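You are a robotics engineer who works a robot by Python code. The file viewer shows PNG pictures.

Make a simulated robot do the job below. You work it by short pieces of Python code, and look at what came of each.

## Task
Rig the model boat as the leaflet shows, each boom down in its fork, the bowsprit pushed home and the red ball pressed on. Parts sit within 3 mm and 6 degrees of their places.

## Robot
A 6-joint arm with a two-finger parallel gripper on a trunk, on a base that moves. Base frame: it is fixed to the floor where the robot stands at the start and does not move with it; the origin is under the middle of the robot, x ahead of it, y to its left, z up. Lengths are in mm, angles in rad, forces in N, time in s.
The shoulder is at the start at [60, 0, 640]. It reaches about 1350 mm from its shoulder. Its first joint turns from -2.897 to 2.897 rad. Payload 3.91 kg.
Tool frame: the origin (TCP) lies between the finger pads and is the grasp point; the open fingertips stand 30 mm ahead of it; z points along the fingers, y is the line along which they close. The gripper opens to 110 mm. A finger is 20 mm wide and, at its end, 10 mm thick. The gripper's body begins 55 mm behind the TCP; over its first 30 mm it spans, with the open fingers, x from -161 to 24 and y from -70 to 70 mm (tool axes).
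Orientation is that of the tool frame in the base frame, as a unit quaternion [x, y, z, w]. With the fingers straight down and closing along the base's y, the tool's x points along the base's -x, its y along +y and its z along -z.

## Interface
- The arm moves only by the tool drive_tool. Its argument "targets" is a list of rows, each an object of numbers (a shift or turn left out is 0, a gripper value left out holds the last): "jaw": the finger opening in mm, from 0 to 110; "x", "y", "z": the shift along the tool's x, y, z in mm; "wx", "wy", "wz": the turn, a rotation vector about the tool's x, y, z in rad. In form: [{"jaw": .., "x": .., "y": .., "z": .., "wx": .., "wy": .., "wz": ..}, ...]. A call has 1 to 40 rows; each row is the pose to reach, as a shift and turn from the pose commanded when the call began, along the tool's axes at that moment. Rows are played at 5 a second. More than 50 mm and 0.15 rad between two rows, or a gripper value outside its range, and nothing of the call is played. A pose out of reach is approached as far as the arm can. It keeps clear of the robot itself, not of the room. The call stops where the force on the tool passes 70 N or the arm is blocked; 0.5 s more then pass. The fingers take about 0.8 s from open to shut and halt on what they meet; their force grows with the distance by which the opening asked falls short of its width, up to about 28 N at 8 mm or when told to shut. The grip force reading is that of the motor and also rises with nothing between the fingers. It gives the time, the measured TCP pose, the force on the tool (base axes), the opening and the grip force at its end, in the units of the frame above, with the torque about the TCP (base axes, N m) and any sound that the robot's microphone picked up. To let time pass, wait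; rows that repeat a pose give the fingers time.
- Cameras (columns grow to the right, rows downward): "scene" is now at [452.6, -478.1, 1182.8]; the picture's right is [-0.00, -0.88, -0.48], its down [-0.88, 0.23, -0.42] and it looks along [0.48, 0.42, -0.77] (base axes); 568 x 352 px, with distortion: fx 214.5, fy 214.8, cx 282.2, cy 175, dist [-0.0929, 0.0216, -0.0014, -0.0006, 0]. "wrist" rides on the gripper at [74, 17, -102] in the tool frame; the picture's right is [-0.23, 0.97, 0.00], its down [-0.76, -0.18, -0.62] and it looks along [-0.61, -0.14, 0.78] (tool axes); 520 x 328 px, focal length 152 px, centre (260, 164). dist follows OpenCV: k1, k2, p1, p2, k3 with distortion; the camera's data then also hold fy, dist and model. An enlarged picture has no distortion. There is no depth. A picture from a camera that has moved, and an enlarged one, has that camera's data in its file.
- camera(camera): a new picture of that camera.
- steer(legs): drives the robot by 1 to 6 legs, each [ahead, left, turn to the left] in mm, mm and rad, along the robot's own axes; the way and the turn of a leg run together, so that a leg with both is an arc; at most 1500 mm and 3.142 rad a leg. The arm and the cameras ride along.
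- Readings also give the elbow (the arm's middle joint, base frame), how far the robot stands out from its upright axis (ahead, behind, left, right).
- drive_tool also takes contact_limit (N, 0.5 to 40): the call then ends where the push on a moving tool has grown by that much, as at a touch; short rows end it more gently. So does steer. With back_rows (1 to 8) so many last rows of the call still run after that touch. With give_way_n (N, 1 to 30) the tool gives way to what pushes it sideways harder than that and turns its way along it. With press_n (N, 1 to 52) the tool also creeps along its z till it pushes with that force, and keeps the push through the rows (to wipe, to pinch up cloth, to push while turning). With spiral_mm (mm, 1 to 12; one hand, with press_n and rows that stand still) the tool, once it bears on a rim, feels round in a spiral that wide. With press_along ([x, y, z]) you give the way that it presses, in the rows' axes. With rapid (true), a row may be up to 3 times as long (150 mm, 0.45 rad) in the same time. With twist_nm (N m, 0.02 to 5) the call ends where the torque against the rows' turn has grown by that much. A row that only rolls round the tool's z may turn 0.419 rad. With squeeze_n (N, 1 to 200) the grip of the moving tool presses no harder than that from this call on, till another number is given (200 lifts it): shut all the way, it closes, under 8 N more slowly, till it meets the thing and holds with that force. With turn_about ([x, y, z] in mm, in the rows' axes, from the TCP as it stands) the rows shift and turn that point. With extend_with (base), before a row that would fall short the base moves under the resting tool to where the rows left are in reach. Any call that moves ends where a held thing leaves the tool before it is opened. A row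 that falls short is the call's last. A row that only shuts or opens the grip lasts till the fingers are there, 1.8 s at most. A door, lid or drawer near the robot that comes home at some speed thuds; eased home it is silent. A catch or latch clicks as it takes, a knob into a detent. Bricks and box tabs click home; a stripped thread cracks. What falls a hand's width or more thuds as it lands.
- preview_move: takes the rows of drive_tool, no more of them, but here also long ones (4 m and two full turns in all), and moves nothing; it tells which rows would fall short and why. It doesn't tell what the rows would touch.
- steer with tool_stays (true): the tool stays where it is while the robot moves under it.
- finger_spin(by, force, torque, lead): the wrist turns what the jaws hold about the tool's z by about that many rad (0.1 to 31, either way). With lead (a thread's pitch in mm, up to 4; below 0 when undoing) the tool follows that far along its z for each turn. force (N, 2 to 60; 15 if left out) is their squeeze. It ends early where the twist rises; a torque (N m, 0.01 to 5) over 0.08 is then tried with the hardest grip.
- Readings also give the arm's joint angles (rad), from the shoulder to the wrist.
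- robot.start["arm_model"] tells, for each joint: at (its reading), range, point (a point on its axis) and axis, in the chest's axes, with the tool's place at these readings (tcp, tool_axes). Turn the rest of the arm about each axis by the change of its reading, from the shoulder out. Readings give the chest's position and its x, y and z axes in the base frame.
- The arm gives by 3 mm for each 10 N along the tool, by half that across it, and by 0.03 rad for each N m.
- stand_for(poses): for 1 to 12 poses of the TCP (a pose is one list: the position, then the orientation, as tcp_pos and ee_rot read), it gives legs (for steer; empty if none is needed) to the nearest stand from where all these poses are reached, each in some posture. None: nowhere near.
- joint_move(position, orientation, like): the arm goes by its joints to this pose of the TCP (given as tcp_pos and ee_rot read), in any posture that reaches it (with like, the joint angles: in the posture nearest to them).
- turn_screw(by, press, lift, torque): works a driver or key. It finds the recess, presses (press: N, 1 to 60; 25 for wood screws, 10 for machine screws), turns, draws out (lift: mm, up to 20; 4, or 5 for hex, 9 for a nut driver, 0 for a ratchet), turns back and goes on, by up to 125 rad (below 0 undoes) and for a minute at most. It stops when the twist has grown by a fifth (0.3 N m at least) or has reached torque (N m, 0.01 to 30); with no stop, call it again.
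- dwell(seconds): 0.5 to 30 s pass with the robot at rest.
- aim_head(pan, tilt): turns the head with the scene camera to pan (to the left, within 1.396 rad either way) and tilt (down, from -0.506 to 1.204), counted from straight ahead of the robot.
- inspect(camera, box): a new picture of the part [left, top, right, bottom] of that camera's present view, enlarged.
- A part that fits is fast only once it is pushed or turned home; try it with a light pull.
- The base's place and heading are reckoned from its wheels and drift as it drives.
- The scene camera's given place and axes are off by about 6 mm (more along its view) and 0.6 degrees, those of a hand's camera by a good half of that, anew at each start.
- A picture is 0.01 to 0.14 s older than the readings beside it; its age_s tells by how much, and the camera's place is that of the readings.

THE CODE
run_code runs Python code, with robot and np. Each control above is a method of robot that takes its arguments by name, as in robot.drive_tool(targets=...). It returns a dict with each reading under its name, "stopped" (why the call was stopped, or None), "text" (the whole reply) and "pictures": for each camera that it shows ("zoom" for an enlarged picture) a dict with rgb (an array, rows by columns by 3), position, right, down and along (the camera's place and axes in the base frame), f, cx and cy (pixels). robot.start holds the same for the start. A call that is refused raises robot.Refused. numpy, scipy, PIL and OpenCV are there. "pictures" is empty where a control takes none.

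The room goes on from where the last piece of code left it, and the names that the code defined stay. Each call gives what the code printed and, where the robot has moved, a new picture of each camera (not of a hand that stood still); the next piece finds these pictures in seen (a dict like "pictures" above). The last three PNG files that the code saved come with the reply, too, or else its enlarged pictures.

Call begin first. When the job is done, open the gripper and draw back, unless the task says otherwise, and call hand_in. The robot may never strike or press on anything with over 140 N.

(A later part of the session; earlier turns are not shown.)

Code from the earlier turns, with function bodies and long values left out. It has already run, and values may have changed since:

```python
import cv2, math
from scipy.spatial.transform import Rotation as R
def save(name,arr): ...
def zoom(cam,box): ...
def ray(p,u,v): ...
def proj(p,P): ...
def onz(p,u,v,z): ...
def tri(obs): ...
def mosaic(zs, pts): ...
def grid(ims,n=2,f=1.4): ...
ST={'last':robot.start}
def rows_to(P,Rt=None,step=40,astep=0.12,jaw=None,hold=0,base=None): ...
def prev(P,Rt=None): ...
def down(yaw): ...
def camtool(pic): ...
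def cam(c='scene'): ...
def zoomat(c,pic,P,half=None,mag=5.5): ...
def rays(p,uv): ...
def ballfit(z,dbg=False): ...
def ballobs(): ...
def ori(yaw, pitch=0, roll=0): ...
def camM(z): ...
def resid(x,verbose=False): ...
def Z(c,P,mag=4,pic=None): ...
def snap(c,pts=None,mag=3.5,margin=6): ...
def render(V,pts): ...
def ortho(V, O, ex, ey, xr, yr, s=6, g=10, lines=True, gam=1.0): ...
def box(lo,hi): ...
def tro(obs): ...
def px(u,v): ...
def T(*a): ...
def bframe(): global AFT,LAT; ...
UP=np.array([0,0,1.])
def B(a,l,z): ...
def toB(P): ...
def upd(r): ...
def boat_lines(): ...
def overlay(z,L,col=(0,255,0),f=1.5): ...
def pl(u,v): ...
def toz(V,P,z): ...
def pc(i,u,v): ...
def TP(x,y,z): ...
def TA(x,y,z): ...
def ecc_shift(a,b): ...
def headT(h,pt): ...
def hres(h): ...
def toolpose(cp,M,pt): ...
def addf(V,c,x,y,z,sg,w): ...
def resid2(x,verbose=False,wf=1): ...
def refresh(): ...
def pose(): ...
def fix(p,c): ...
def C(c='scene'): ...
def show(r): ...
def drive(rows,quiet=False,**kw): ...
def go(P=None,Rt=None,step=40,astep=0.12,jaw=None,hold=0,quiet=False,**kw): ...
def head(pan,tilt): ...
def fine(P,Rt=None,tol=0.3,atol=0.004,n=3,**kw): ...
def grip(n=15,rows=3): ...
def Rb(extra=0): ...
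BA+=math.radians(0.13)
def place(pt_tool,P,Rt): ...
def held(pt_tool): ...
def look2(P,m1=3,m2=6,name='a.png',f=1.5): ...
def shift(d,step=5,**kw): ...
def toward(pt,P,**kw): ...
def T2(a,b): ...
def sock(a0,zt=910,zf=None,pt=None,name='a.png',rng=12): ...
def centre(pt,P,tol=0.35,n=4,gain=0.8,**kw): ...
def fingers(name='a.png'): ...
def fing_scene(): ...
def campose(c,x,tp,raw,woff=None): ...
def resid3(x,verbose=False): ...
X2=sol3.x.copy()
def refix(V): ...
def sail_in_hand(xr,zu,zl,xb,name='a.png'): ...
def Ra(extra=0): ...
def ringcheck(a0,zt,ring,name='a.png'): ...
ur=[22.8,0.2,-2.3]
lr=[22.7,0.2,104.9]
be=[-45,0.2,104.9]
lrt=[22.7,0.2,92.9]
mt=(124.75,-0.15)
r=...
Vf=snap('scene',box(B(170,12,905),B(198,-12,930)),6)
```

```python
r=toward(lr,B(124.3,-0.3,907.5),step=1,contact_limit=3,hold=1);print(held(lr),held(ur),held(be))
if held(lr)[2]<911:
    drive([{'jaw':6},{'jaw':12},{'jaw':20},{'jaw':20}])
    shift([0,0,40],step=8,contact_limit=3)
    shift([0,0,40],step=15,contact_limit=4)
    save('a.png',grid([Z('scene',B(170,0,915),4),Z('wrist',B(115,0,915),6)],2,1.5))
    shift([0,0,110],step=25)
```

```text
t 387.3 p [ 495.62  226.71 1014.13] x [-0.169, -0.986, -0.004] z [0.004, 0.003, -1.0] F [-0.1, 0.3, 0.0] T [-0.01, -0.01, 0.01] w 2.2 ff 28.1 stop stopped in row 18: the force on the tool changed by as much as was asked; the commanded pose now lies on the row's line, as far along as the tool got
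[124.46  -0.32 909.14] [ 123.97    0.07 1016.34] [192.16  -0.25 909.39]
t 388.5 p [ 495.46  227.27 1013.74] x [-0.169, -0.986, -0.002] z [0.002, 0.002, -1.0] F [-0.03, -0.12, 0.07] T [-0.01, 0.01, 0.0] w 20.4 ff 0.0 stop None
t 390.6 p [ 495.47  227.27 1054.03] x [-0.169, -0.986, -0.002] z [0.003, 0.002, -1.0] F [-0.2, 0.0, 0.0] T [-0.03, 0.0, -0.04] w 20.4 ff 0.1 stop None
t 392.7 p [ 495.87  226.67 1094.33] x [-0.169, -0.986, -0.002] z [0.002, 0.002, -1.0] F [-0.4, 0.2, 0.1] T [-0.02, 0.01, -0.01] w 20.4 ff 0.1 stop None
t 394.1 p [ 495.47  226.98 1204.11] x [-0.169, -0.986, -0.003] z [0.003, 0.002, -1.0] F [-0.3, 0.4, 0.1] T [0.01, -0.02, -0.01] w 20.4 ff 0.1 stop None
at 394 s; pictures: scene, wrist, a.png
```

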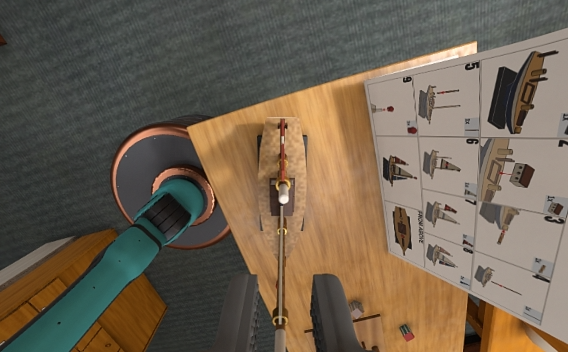

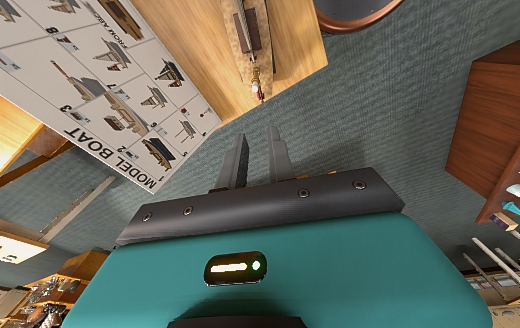

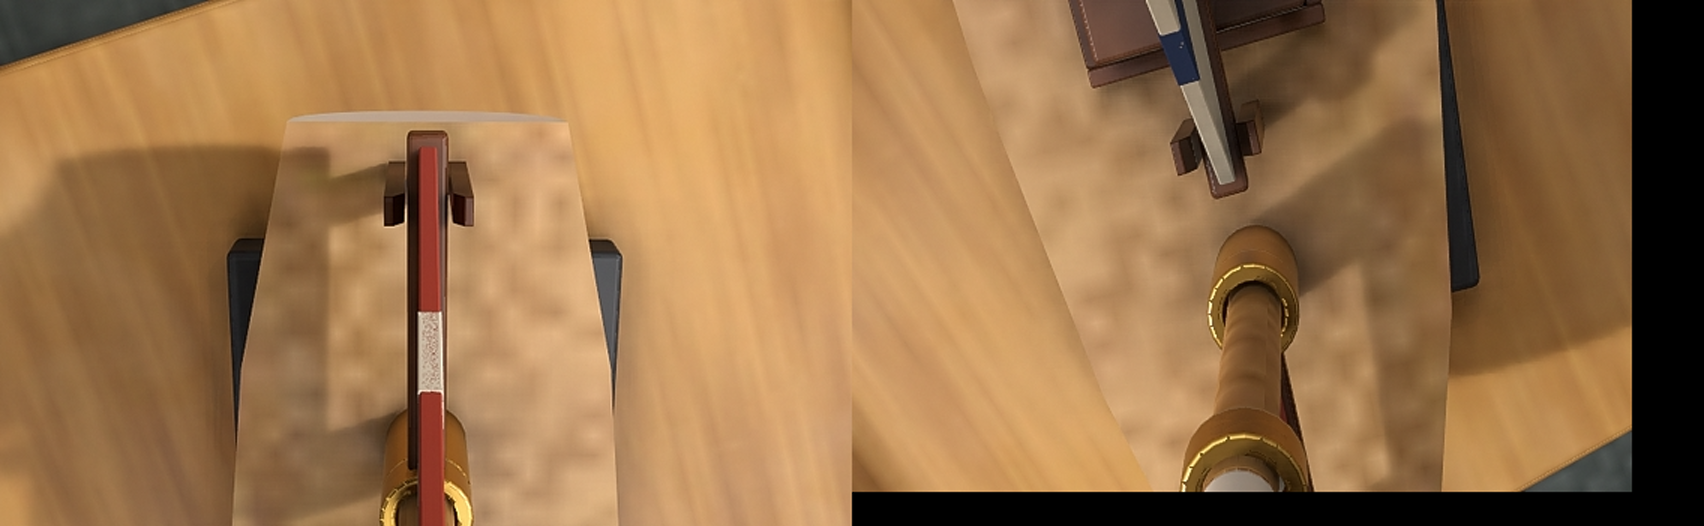

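```python
go([400,100,1230],down(40),quiet=True)
go([450,-350,1150],down(-83),quiet=True)
JB=box([540,-455,808],[570,-390,982])
go([470,-400,1080],down(-83),quiet=True)
VJ=[snap('scene',JB,4),snap('wrist',JB,5)]
go([552,-400,1060],down(-83),step=25)
VJ+=[snap('scene',JB,4),snap('wrist',JB,5)]
JC=np.array([555,-397.,0]);ja=math.radians(-7);JA=np.array([math.sin(ja),math.cos(ja),0]);JL=np.array([-math.cos(ja),math.sin(ja),0])
save('a.png',np.vstack([np.hstack([ortho(v,JC+[0,0,979],JA,JL,(-22,14),(-10,16),12,5) for v in VJ])]+[np.hstack([ortho(v,JC+[0,0,818],JA,JL,(-62,10),(-12,12),12,5) for v in VJ[i:i+2]]) for i in (0,2)]))
for v in VJ: d=v[0]['position']-JC;print(d@JA,d@JL,d[2])
```

```text
t 403.0 p [ 552.72 -399.54 1060.52] x [-0.123, 0.992, 0.002] z [-0.0, 0.002, -1.0] F [0.5, -0.1, 0.1] T [0.0, 0.01, 0.0] w 20.4 ff 0.2 stop None
-65.59867256748728 80.41830976226541 1113.0166461138656
79.85439161996608 63.8868816192919 1183.0931747133277
-75.18661505607578 -0.10388912214935697 1094.6255377990974
70.22647690076352 -16.422344492766367 1164.8368382372194
at 403 s; pictures: scene, wrist, a.png
```

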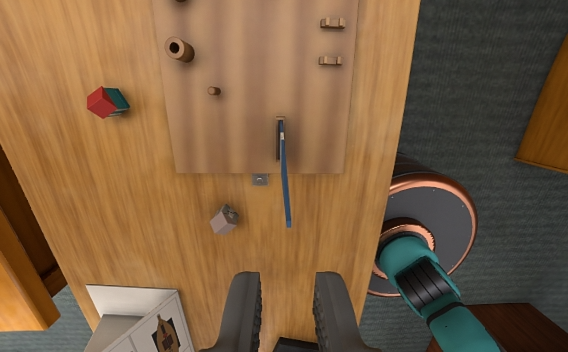

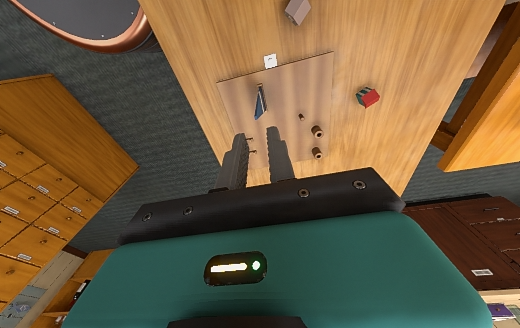

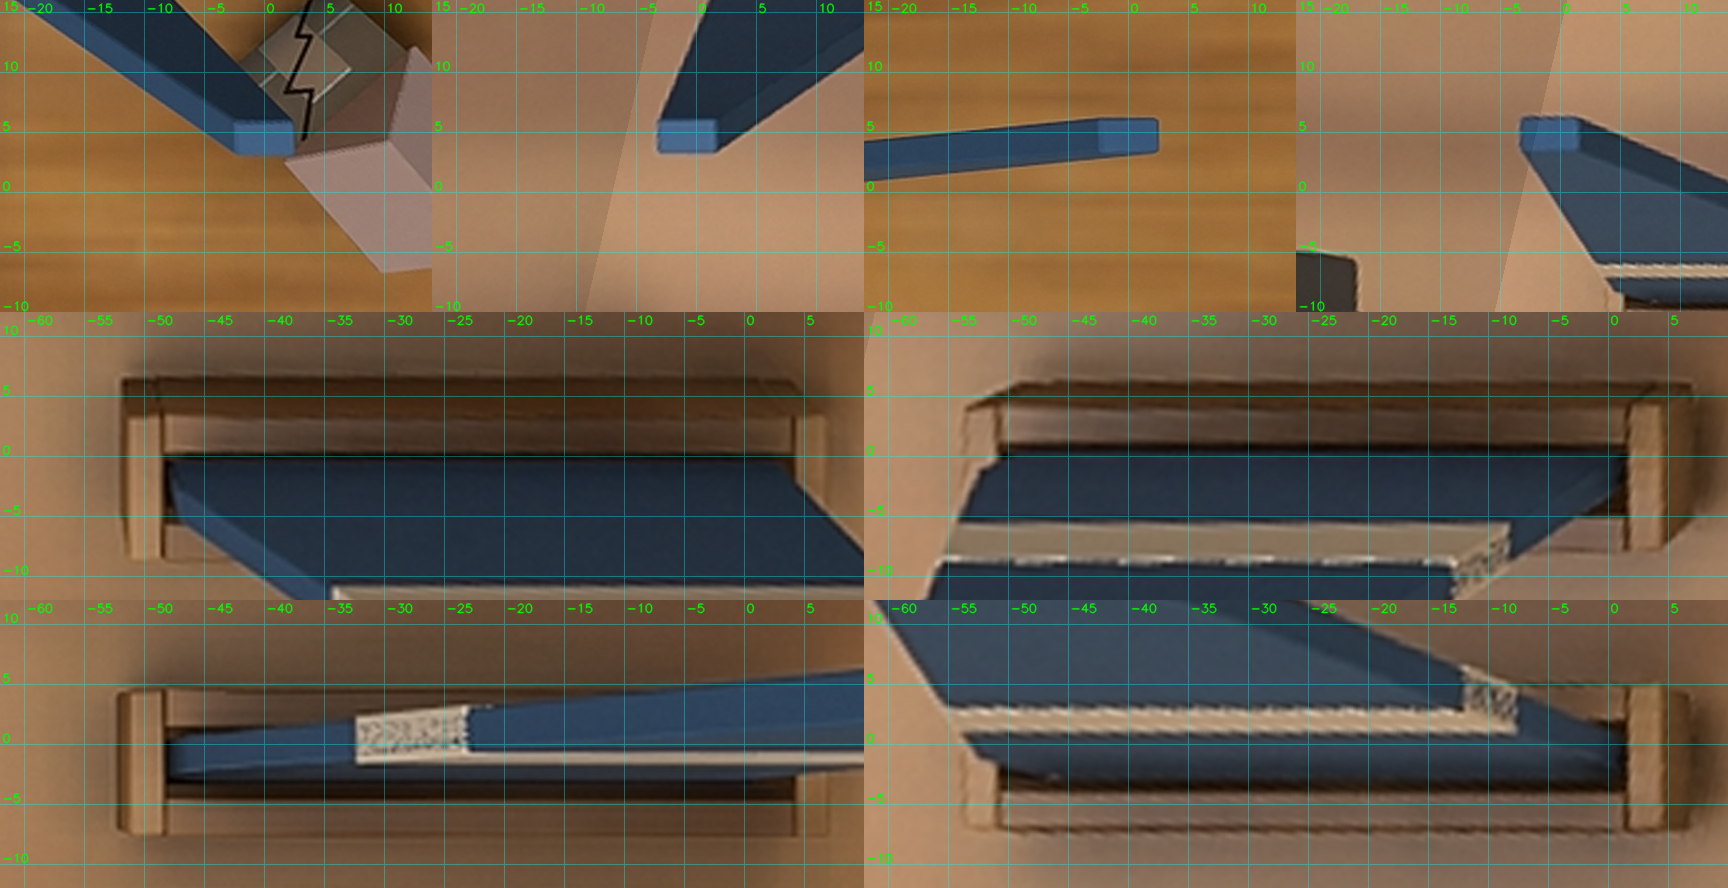

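```python
lean=R.from_rotvec(np.cross(UP,JL)*0.038)
Rj=lean*ori(-83,45);print(Rj.apply([0,0,1]),Rj.apply([0,1,0]))
Pg=JC-25*JA+3.0*JL+[0,0,933.3]
prev(Pg,Rj)
Rjb=ori(-90-math.degrees(BA),45)
prev(B(-45,0,1006),Rjb);prev(B(-45,0,1060),Rjb)
go(JC-90*JA+3*JL+[0,0,1050],Rj,jaw=26,step=25)
go(Pg-Rj.apply([0,0,50]),Rj,step=15)
print(ST['last']['joint angles'],ST['last']['elbow'])
```

```text
[-0.06  0.71 -0.71] [0.99 0.12 0.04]
every row is in reach
every row is in reach
every row is in reach
>> out of reach, approached as far as the arm can: row 6 (row 6: joint 5 at its end (1 is at the shoulder); short by 8.0 mm and 0.07 rad)
t 404.7 p [ 560.06 -465.93 1051.93] x [-0.12, 0.818, 0.562] z [-0.038, 0.562, -0.826] F [0.4, -0.2, -0.4] T [0.01, 0.0, 0.02] w 26.4 ff 0.0 stop None
t 406.3 p [ 558.42 -458.12  967.56] x [-0.111, 0.698, 0.707] z [-0.065, 0.705, -0.706] F [0.3, 0.3, -0.4] T [0.04, 0.01, 0.02] w 26.4 ff 0.1 stop None
[0.867, 0.339, 0.0, 1.438, 0.464, 2.004, 0.62] [212.3, -185.9, 1183.6]
at 406 s; pictures: scene, wrist
```

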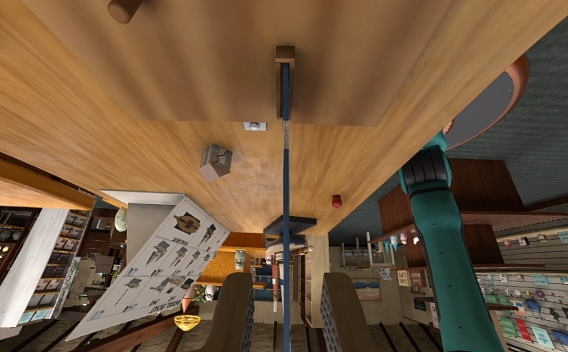

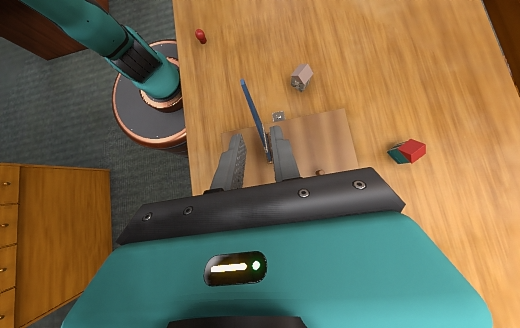

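```python
go(Pg,Rj,step=5,contact_limit=2.5,hold=1)
Cp=Pg+Rj.apply([0,0,19]);e=pose()[1].inv().apply(Cp-pose()[0]);print(e)
if abs(e[1]-0.1)>0.5: shift(TA(0,e[1]-0.1,0),hold=2)
drive([{'jaw':16},{'jaw':9},{'jaw':9}],quiet=True)
grip(28)
p,Rc=pose()
JP=[Rc.inv().apply(JC+a_*JA+l_*JL+[0,0,z_]-p) for a_,l_,z_ in ((-48,-1.7,809.3),(2,-1.7,809.3),(2,4.7,979.7))];print(JP)
r=shift(lean.apply([0,0,22]),step=2,contact_limit=4);print(ST['last']['joint angles'])
```

```text
t 408.8 p [ 554.87 -421.86  933.45] x [-0.11, 0.699, 0.707] z [-0.053, 0.706, -0.706] F [1.2, 0.3, -0.4] T [0.0, -0.01, 0.02] w 26.4 ff 0.0 stop None
[-0.36  0.02 18.87]
t 410.7 p [ 555.15 -421.77  933.64] x [-0.108, 0.703, 0.703] z [-0.056, 0.702, -0.71] F [0.07, 0.03, -0.09] T [-0.01, 0.06, -0.03] w 1.9 ff 28.1 stop None
[array([-104.16,    0.2 ,   71.95]), array([-68.64,  -0.11, 107.13]), array([ 51.34,  -0.32, -14.04])]
t 413.4 p [ 553.85 -421.37  955.42] x [-0.108, 0.703, 0.703] z [-0.054, 0.702, -0.71] F [-0.1, -0.3, 0.7] T [0.02, 0.04, 0.0] w 1.9 ff 28.1 stop None
[0.843, 0.288, 0.0, 1.534, 0.476, 1.944, 0.627]
at 413 s; pictures: scene, wrist
```

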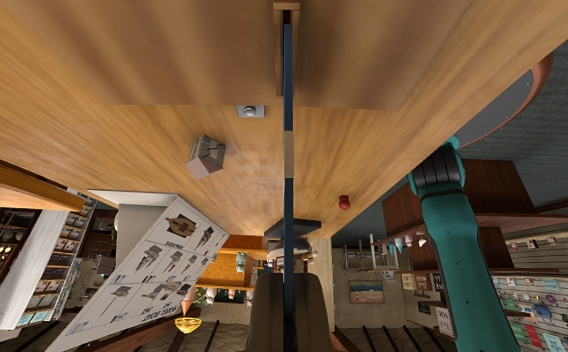

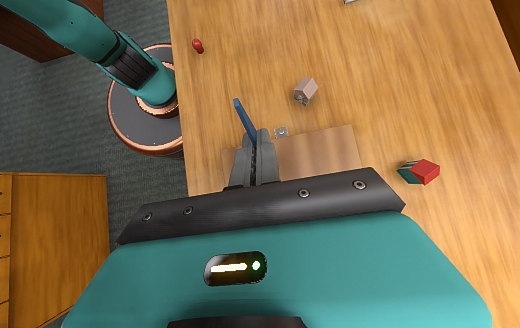

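```python
shift([-10,10,12],step=8,quiet=True)
go([490,-370,990],Rj,step=20)
go([440,-220,1045],Rjb,step=25)
go(B(-130,0,1050),Rjb,step=25)
print(ST['last']['joint angles'])
JP=[np.array([q[0],0.1,q[2]]) for q in JP]
print([held(q) for q in JP])
def jibview():
    V=snap('scene',np.array([TP(*(q+[dx,0,dz])) for q in JP[:2] for dx in (-8,8) for dz in (-8,8)]),5)
    u=TP(*JP[1])-TP(*JP[0]);u/=np.linalg.norm(u);w=TP(*JP[2])-TP(*JP[1]);w/=np.linalg.norm(w)
    sg=np.sign(pose()[1].inv().apply(V[0]['position']-pose()[0])[1])
    return ortho(V,TP(*JP[1])+TA(0,1.5*sg,0),u,w,(-58,8),(-8,16),20,2)
ims=[]
for pn in (0.35,-0.35):
    r=head(pn,0.1);print(r['head pan, tilt']);ims.append(jibview())
save('a.png',np.vstack(ims))
```

```text
t 415.5 p [ 489.79 -369.36  989.42] x [-0.116, 0.695, 0.71] z [-0.059, 0.708, -0.703] F [0.2, -0.1, -0.1] T [-0.04, 0.0, -0.04] w 1.9 ff 28.4 stop None
t 417.4 p [ 439.76 -220.32 1045.26] x [0.12, 0.7, 0.704] z [0.116, 0.694, -0.71] F [0.0, 0.3, 1.1] T [0.04, -0.01, -0.02] w 1.9 ff 27.8 stop None
t 419.6 p [ 448.31  -46.36 1050.33] x [0.119, 0.696, 0.708] z [0.126, 0.697, -0.706] F [-0.2, 0.6, 0.3] T [-0.02, 0.0, 0.02] w 1.9 ff 28.3 stop None
[0.483, -0.318, 0.0, 2.012, 0.75, 1.695, 1.26]
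[array([-152.95,   -0.51,  925.76]), array([-102.95,   -0.68,  926.08]), array([-104.05,    0.12, 1096.6 ])]
[0.349, 0.101]
[-0.351, 0.099]
at 422 s; pictures: scene, wrist, a.png
```

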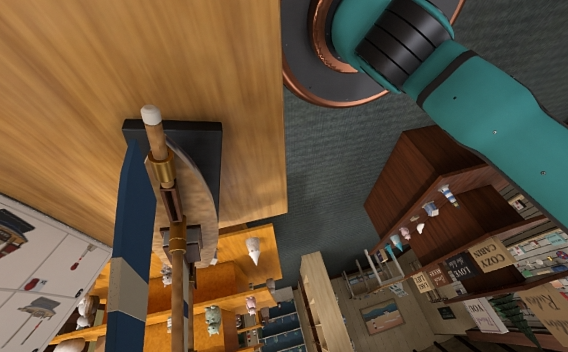

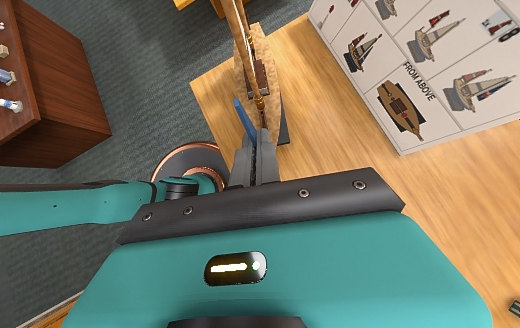

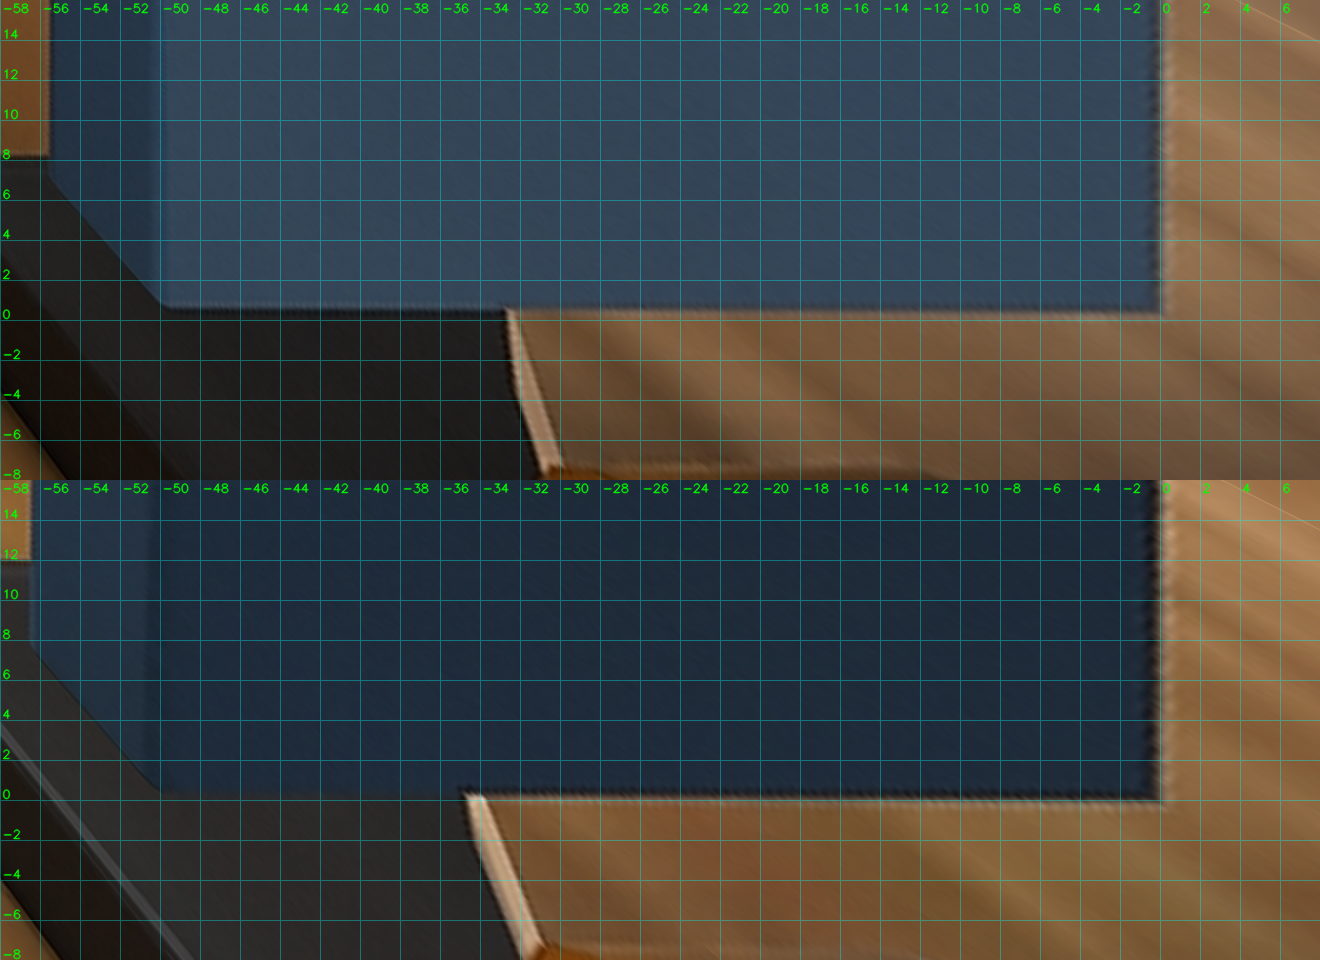

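```python
jc=(JP[0]+JP[1])/2
go(place(jc,B(-60,0,918),Rjb),Rjb,step=12,quiet=True)
go(place(jc,B(-43,0,910),Rjb),Rjb,step=4,contact_limit=2.5,hold=1)
print([held(q) for q in JP])
SLOT=box(B(-74,8,890),B(-12,-8,915))
Vq=[snap('scene',SLOT,5)]
head(0.35,0.1);Vq+=[snap('scene',SLOT,5)]
Vq+=[snap('wrist',SLOT,6)]
save('a.png',np.vstack([ortho(v,B(0,0,894.8),AFT,LAT,(-80,-5),(-10,10),20,2) for v in Vq]))
for v in Vq: print(toB(v[0]['position']))
```

```text
t 425.4 p [ 463.06   37.42 1033.49] x [0.115, 0.696, 0.709] z [0.117, 0.699, -0.706] F [-0.4, 0.1, 0.1] T [0.03, -0.02, -0.05] w 1.9 ff 28.0 stop None
[array([-67.79,  -0.58, 908.9 ]), array([-17.8 ,  -0.29, 909.26]), array([ -19.01,   -0.1 , 1079.77])]
[-141.46   29.73  991.92]
[-141.7   -36.24  993.21]
[ -67.37  -19.03 1158.64]
at 427 s; pictures: scene, wrist, a.png
```

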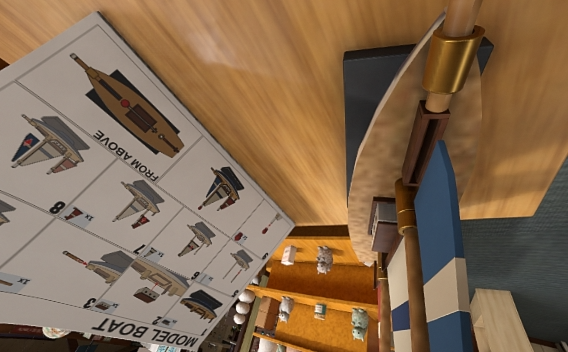

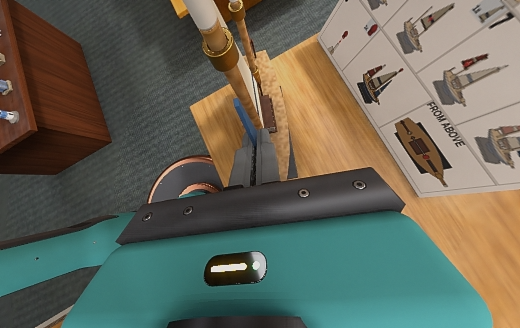

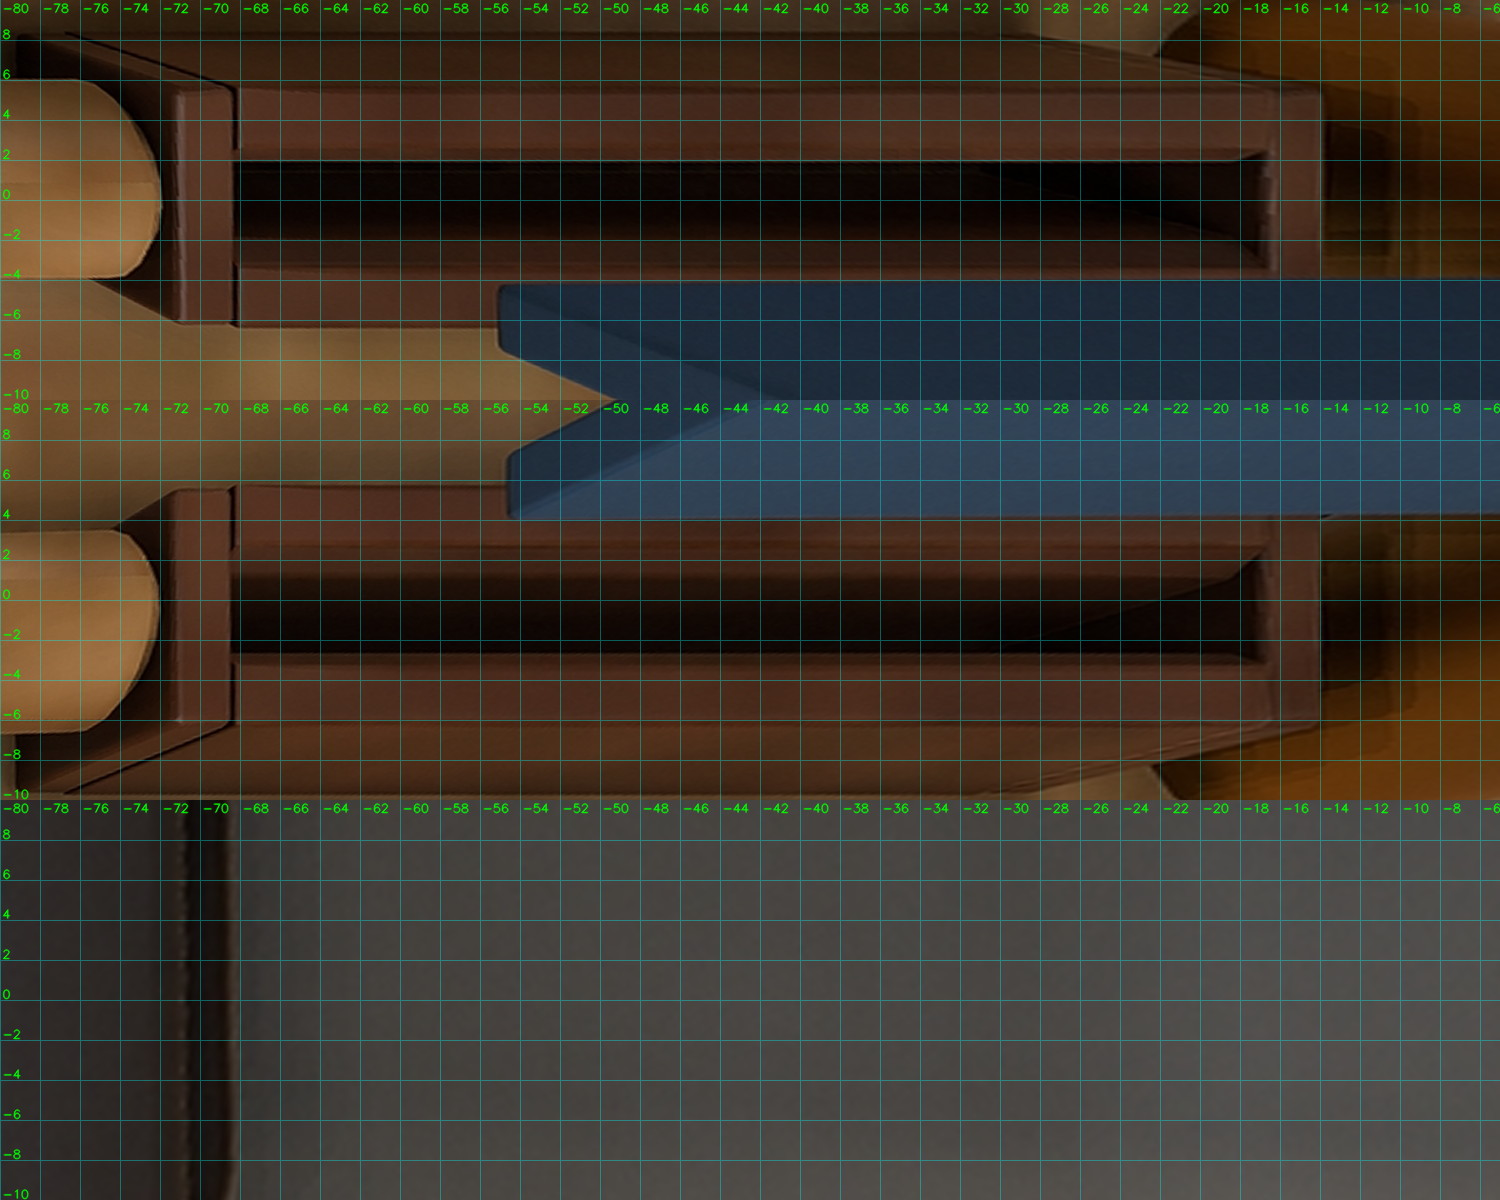

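```python
tg=(-42.45,-0.3)
toward(jc,B(*tg,899),step=2,contact_limit=2.5,hold=1);print(held(jc))
centre(jc,B(*tg,896.5),tol=0.3)
print([held(q) for q in JP])
if np.linalg.norm(held(jc)[:2]-tg)<0.6:
    r=shift([0,0,-6],step=0.7,contact_limit=2.5,hold=1);print([held(q) for q in JP])
    if not r['stopped']:
        r=toward(jc,B(*tg,879),step=0.8,contact_limit=3,hold=1);print([held(q) for q in JP])
save('a.png',cv2.resize(Z('scene',B(-50,0,895),3.5)['rgb'],None,fx=2,fy=2))
```

```text
t 428.4 p [ 462.67   37.66 1024.64] x [0.114, 0.696, 0.709] z [0.117, 0.699, -0.705] F [0.1, 0.1, -0.9] T [0.03, -0.02, 0.01] w 1.9 ff 27.6 stop None
[-42.6   -0.07 900.23]
  [-42.11   0.03 896.73]
  [-42.98  -0.75 895.74]
  [-42.34   0.16 896.72]
  [-43.12  -0.58 896.62]
[array([-68.12,  -0.76, 896.44]), array([-18.12,  -0.4 , 896.8 ]), array([ -19.36,   -0.15, 1067.32])]
at 432 s; pictures: scene, wrist, a.png
```

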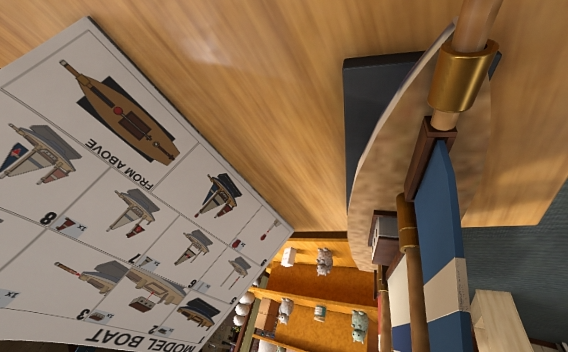

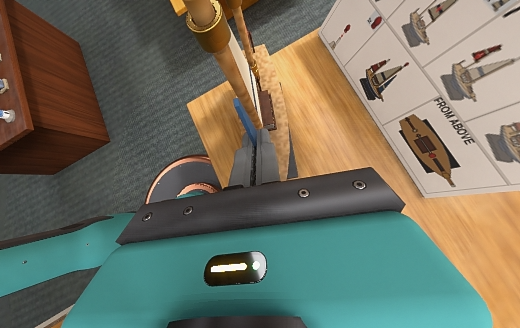

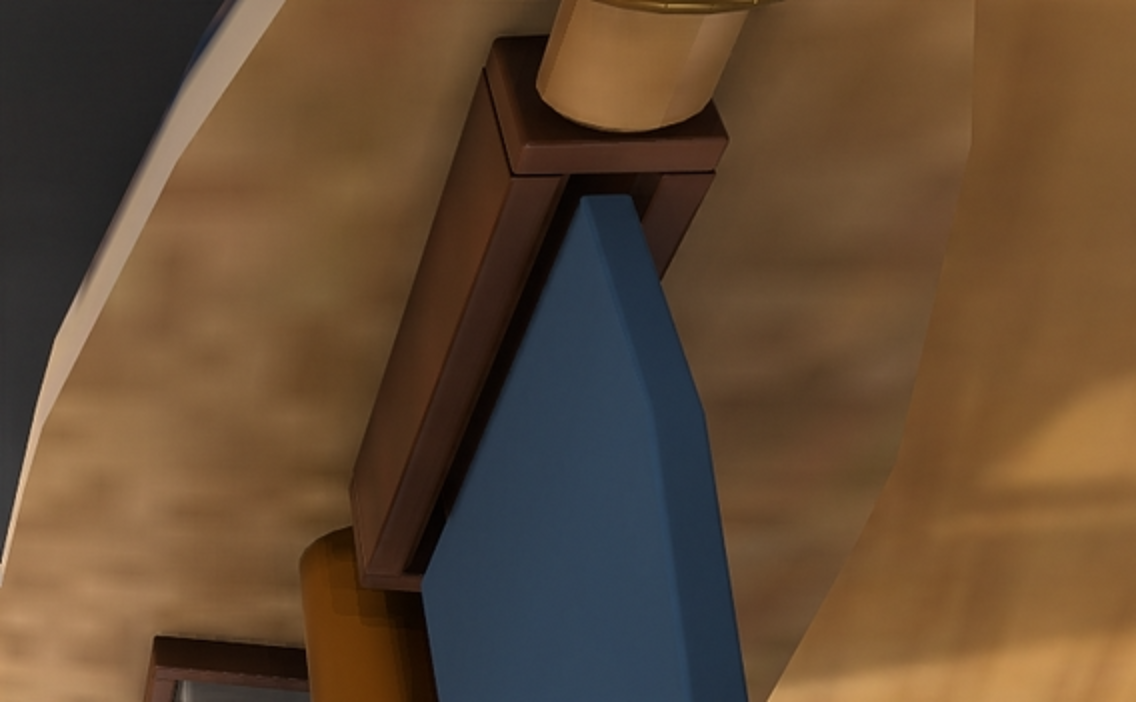

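```python
r=shift(0.4*AFT+0.15*LAT+[0,0,-0.6],step=1,contact_limit=2.5,hold=1);print([held(q) for q in JP])
r=shift([0,0,-5],step=0.6,contact_limit=2.5,hold=1);print([held(q) for q in JP])
if not r['stopped']:
    r=shift([0,0,-12],step=0.8,contact_limit=3,hold=1);print([held(q) for q in JP])
save('a.png',cv2.resize(Z('scene',B(-50,0,895),3)['rgb'],None,fx=2,fy=2))
```

```text
t 432.1 p [ 463.1    37.57 1021.13] x [0.114, 0.696, 0.709] z [0.116, 0.699, -0.706] F [0.0, -0.1, -0.1] T [-0.01, 0.02, -0.01] w 1.9 ff 27.7 stop None
[array([-67.63,  -0.66, 896.54]), array([-17.64,  -0.31, 896.9 ]), array([ -18.87,   -0.06, 1067.42])]
t 434.4 p [ 463.47   37.79 1016.04] x [0.116, 0.696, 0.708] z [0.115, 0.699, -0.706] F [-0.2, 0.0, 0.3] T [-0.04, 0.12, 0.0] w 1.9 ff 28.2 stop None
[array([-67.45,  -0.64, 891.48]), array([-17.45,  -0.31, 891.8 ]), array([ -18.55,   -0.53, 1062.31])]
t 437.9 p [ 463.17   38.09 1005.9 ] x [0.115, 0.697, 0.708] z [0.116, 0.699, -0.706] F [-0.4, 0.1, 0.2] T [0.02, 0.02, 0.01] w 1.9 ff 28.3 stop stopped in row 15: the force on the tool changed by as much as was asked; the commanded pose now lies on the row's line, as far along as the tool got
[array([-67.17,  -0.54, 881.33]), array([-17.18,  -0.2 , 881.66]), array([ -18.31,   -0.08, 1052.18])]
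at 438 s; pictures: scene, wrist, a.png
```

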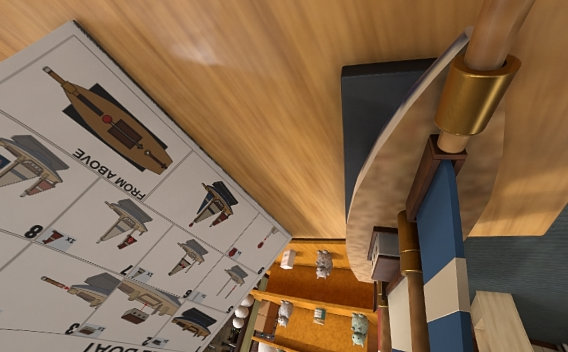

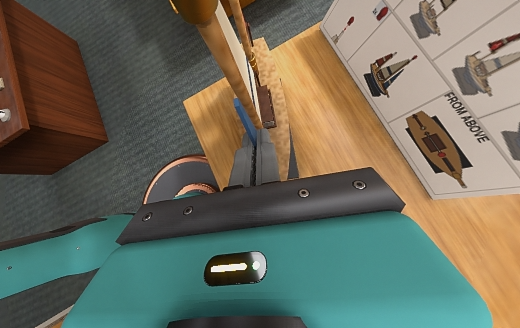

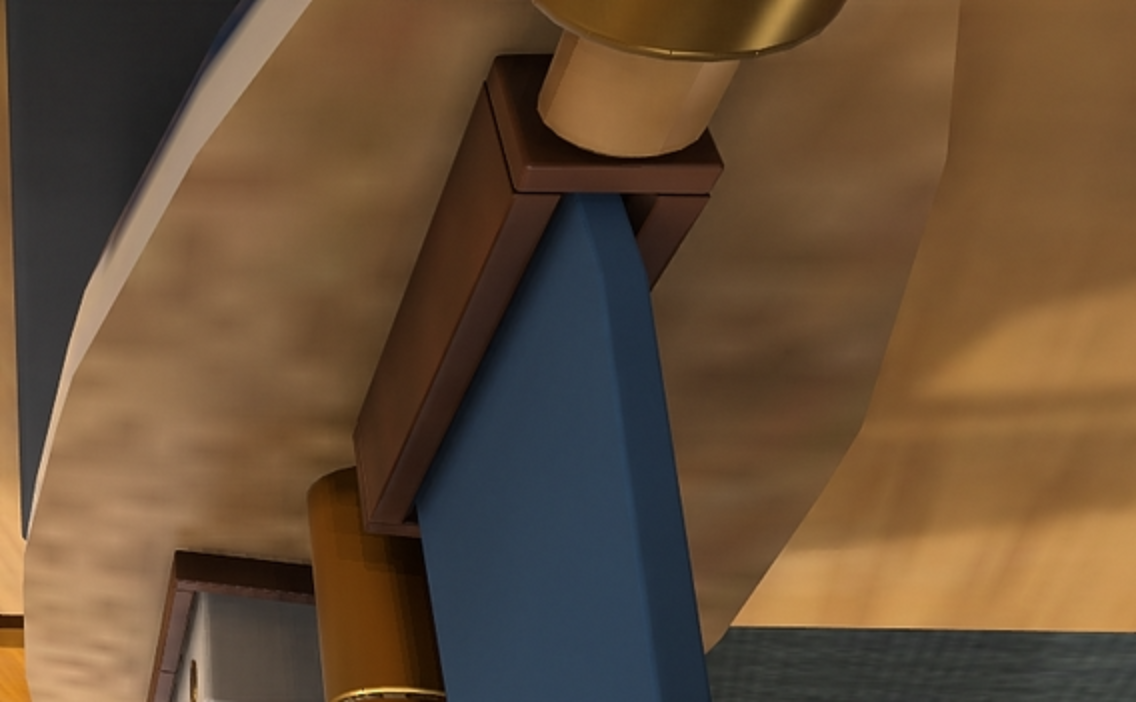

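```python
drive([{'jaw':6},{'jaw':12},{'jaw':20},{'jaw':26},{'jaw':26}])
shift(TA(0,0,-45),step=6,contact_limit=3)
shift(-AFT*70+[0,0,20],step=20)
head(0,0.35)
pic=C();save('b.png',cv2.resize(pic['rgb'],None,fx=2.5,fy=2.5,interpolation=cv2.INTER_CUBIC))
go([425,-200,1050],down(-90),step=25,quiet=True)
go([423,-200,1030],down(0),quiet=True)
BALL=X2[12:15].copy()
go([BALL[0],BALL[1]-15,900],down(0),step=25,jaw=36)
def ballpos(P,rad=9.68):
    obs=[]
    for c in ('scene','wrist'):
        z=Z(c,P,4.5 if c=='scene' else 6);f=ballfit(z)
        d=camM(z)@f[0];obs.append(([z],z['position']+d*rad/np.sin(f[1])));print(c,obs[-1][1],round(f[2],2))
    return tro(obs),[o[0][0] for o in obs]
bp,zs=ballpos(BALL);print(bp);save('a.png',grid(zs,2,1.4))
```

```text
t 439.1 p [ 462.77   37.79 1005.95] x [0.116, 0.696, 0.708] z [0.115, 0.699, -0.706] F [-0.05, 0.08, -0.13] T [0.02, -0.02, -0.02] w 25.6 ff 0.1 stop None
t 441.4 p [ 457.9     6.3  1037.62] x [0.116, 0.696, 0.708] z [0.115, 0.699, -0.706] F [0.4, -0.2, 0.3] T [0.03, -0.01, 0.0] w 25.6 ff 0.0 stop None
t 442.6 p [ 446.28  -63.16 1057.86] x [0.116, 0.695, 0.709] z [0.116, 0.7, -0.705] F [-0.3, 1.0, -0.6] T [-0.02, 0.01, 0.03] w 25.6 ff 0.1 stop None
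t 450.7 p [ 422.36 -175.03  899.96] x [-1.0, -0.001, 0.002] z [-0.002, 0.001, -1.0] F [-0.1, 0.2, -0.4] T [-0.01, 0.0, 0.02] w 35.6 ff 0.0 stop None
scene [ 422.98 -160.39  814.78] 0.64
wrist [ 422.63 -160.49  814.42] 0.73
(array([ 422.68, -160.42,  814.31]), [0.08, 0.08])
at 451 s; pictures: scene, wrist, b.png, a.png
```

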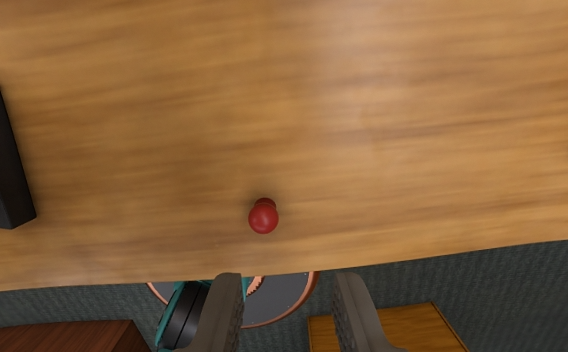

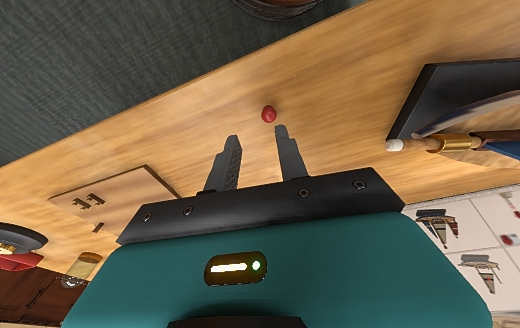

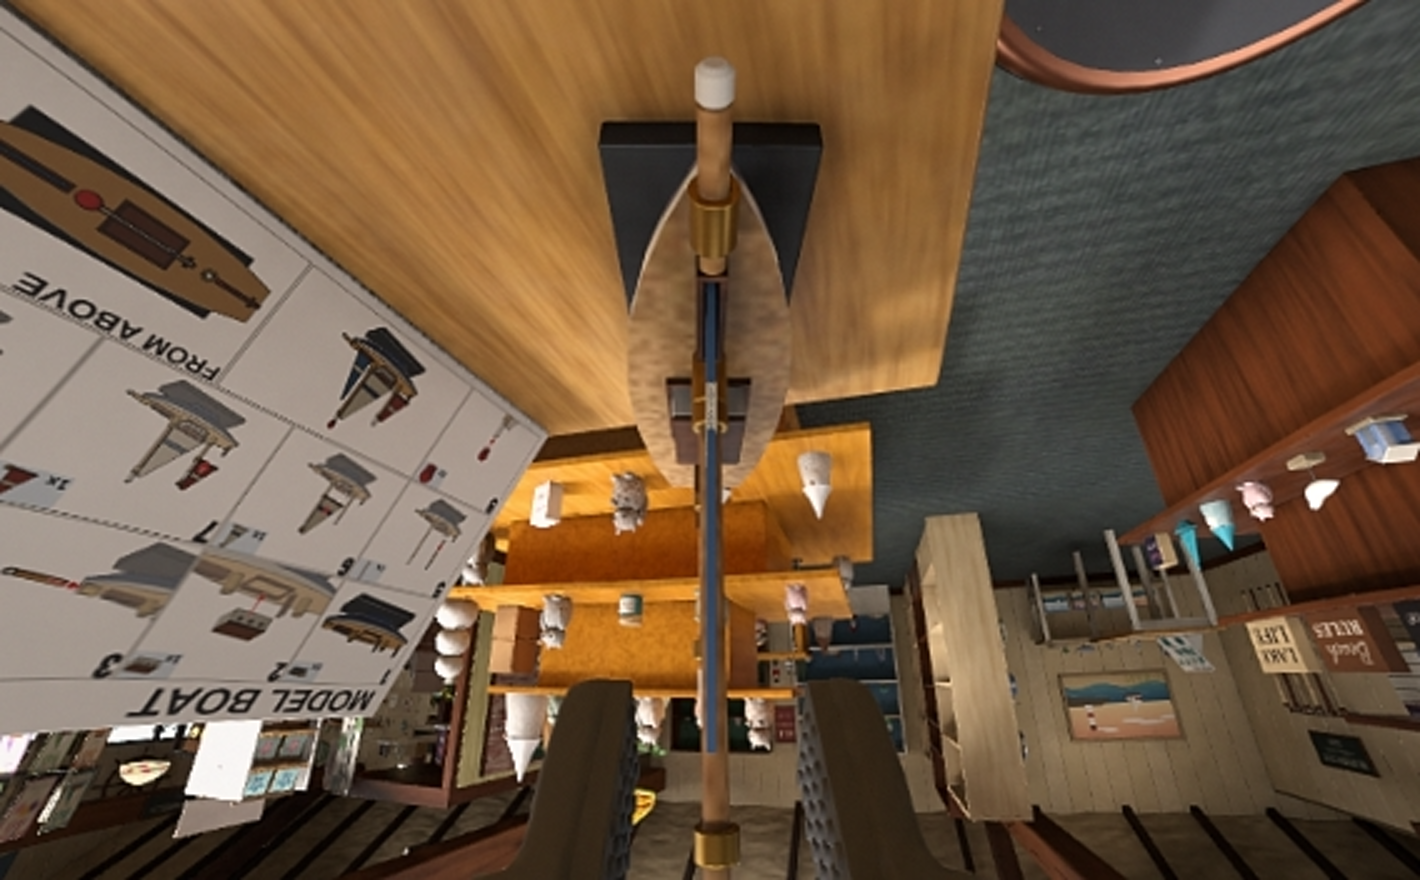

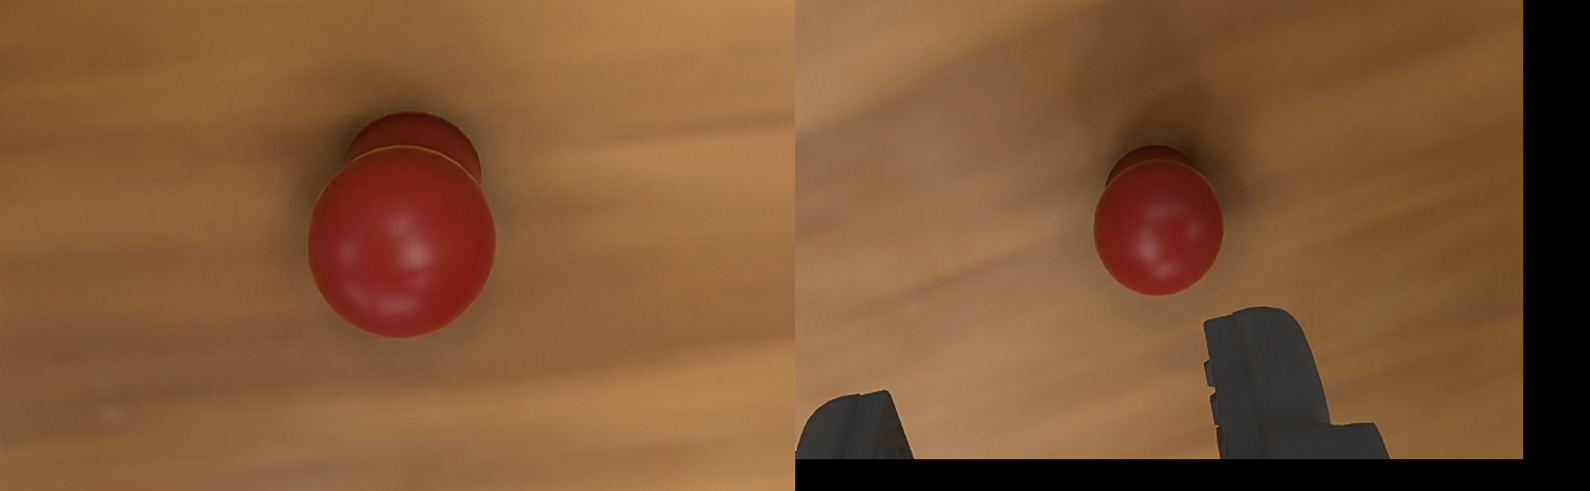

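```python
BALL=np.array([422.75,-160.4,814.4]);Rm=down(0)
go(BALL+[0,-0.1,55],Rm,step=12,jaw=32,quiet=True)
go(BALL+[0,-0.1,21],Rm,step=5,contact_limit=3,hold=1)
e=pose()[1].inv().apply(BALL-pose()[0]);print(e)
if np.linalg.norm(e[:2]-[0,0.1])>0.6: shift(TA(e[0],e[1]-0.1,0),hold=2)
drive([{'jaw':25},{'jaw':25}],quiet=True)
grip(22)
p,Rc=pose();print(Rc.inv().apply(BALL-p),Rc.inv().apply(BALL+[0,0,-16]-p))
shift([0,0,20],step=6);shift([0,-30,100],step=30)
HB=np.array([TP(x,y,z) for x in(-12,12) for y in (-12,12) for z in (8,42)])
VH=[snap('scene',HB,4),snap('wrist',HB,6)]
save('a.png',np.vstack([np.hstack([ortho(v,TP(0,0,z_),TA(1,0,0),TA(0,-1,0),(-20,20),(-12,12),20,2,gam=0.7) for v in VH]) for z_ in (21,37)]))
for v in VH: print(pose()[1].inv().apply(v[0]['position']-pose()[0]))
```

```text
t 453.9 p [ 423.44 -161.31  834.76] x [-1.0, -0.001, -0.001] z [0.001, 0.001, -1.0] F [0.3, -0.2, -0.9] T [0.0, -0.01, -0.02] w 31.4 ff 0.0 stop None
[ 0.7   0.89 20.36]
t 454.5 p [ 423.25 -160.62  834.74] x [-1.0, -0.001, -0.001] z [0.001, 0.001, -1.0] F [-0.19, 0.19, 0.48] T [0.02, 0.0, 0.0] w 31.4 ff 0.0 stop None
t 456.5 p [ 422.86 -160.11  834.65] x [-1.0, -0.001, 0.002] z [-0.002, 0.001, -1.0] F [-0.27, 0.04, 0.26] T [0.01, -0.02, -0.01] w 18.5 ff 21.0 stop None
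[ 0.07 -0.32 20.25] [ 0.04 -0.35 36.25]
t 457.7 p [ 422.07 -160.61  855.42] x [-1.0, -0.001, 0.002] z [-0.002, 0.001, -1.0] F [-0.5, -0.1, -0.1] T [0.0, -0.01, -0.02] w 18.5 ff 20.9 stop None
t 459.0 p [ 422.46 -190.31  956.04] x [-1.0, -0.001, 0.002] z [-0.002, 0.002, -1.0] F [-0.1, -0.3, -0.4] T [-0.01, -0.02, -0.02] w 18.5 ff 20.4 stop None
[-73.89   2.77 -34.22]
[  72.61   19.07 -104.21]
at 459 s; pictures: scene, wrist, a.png
```

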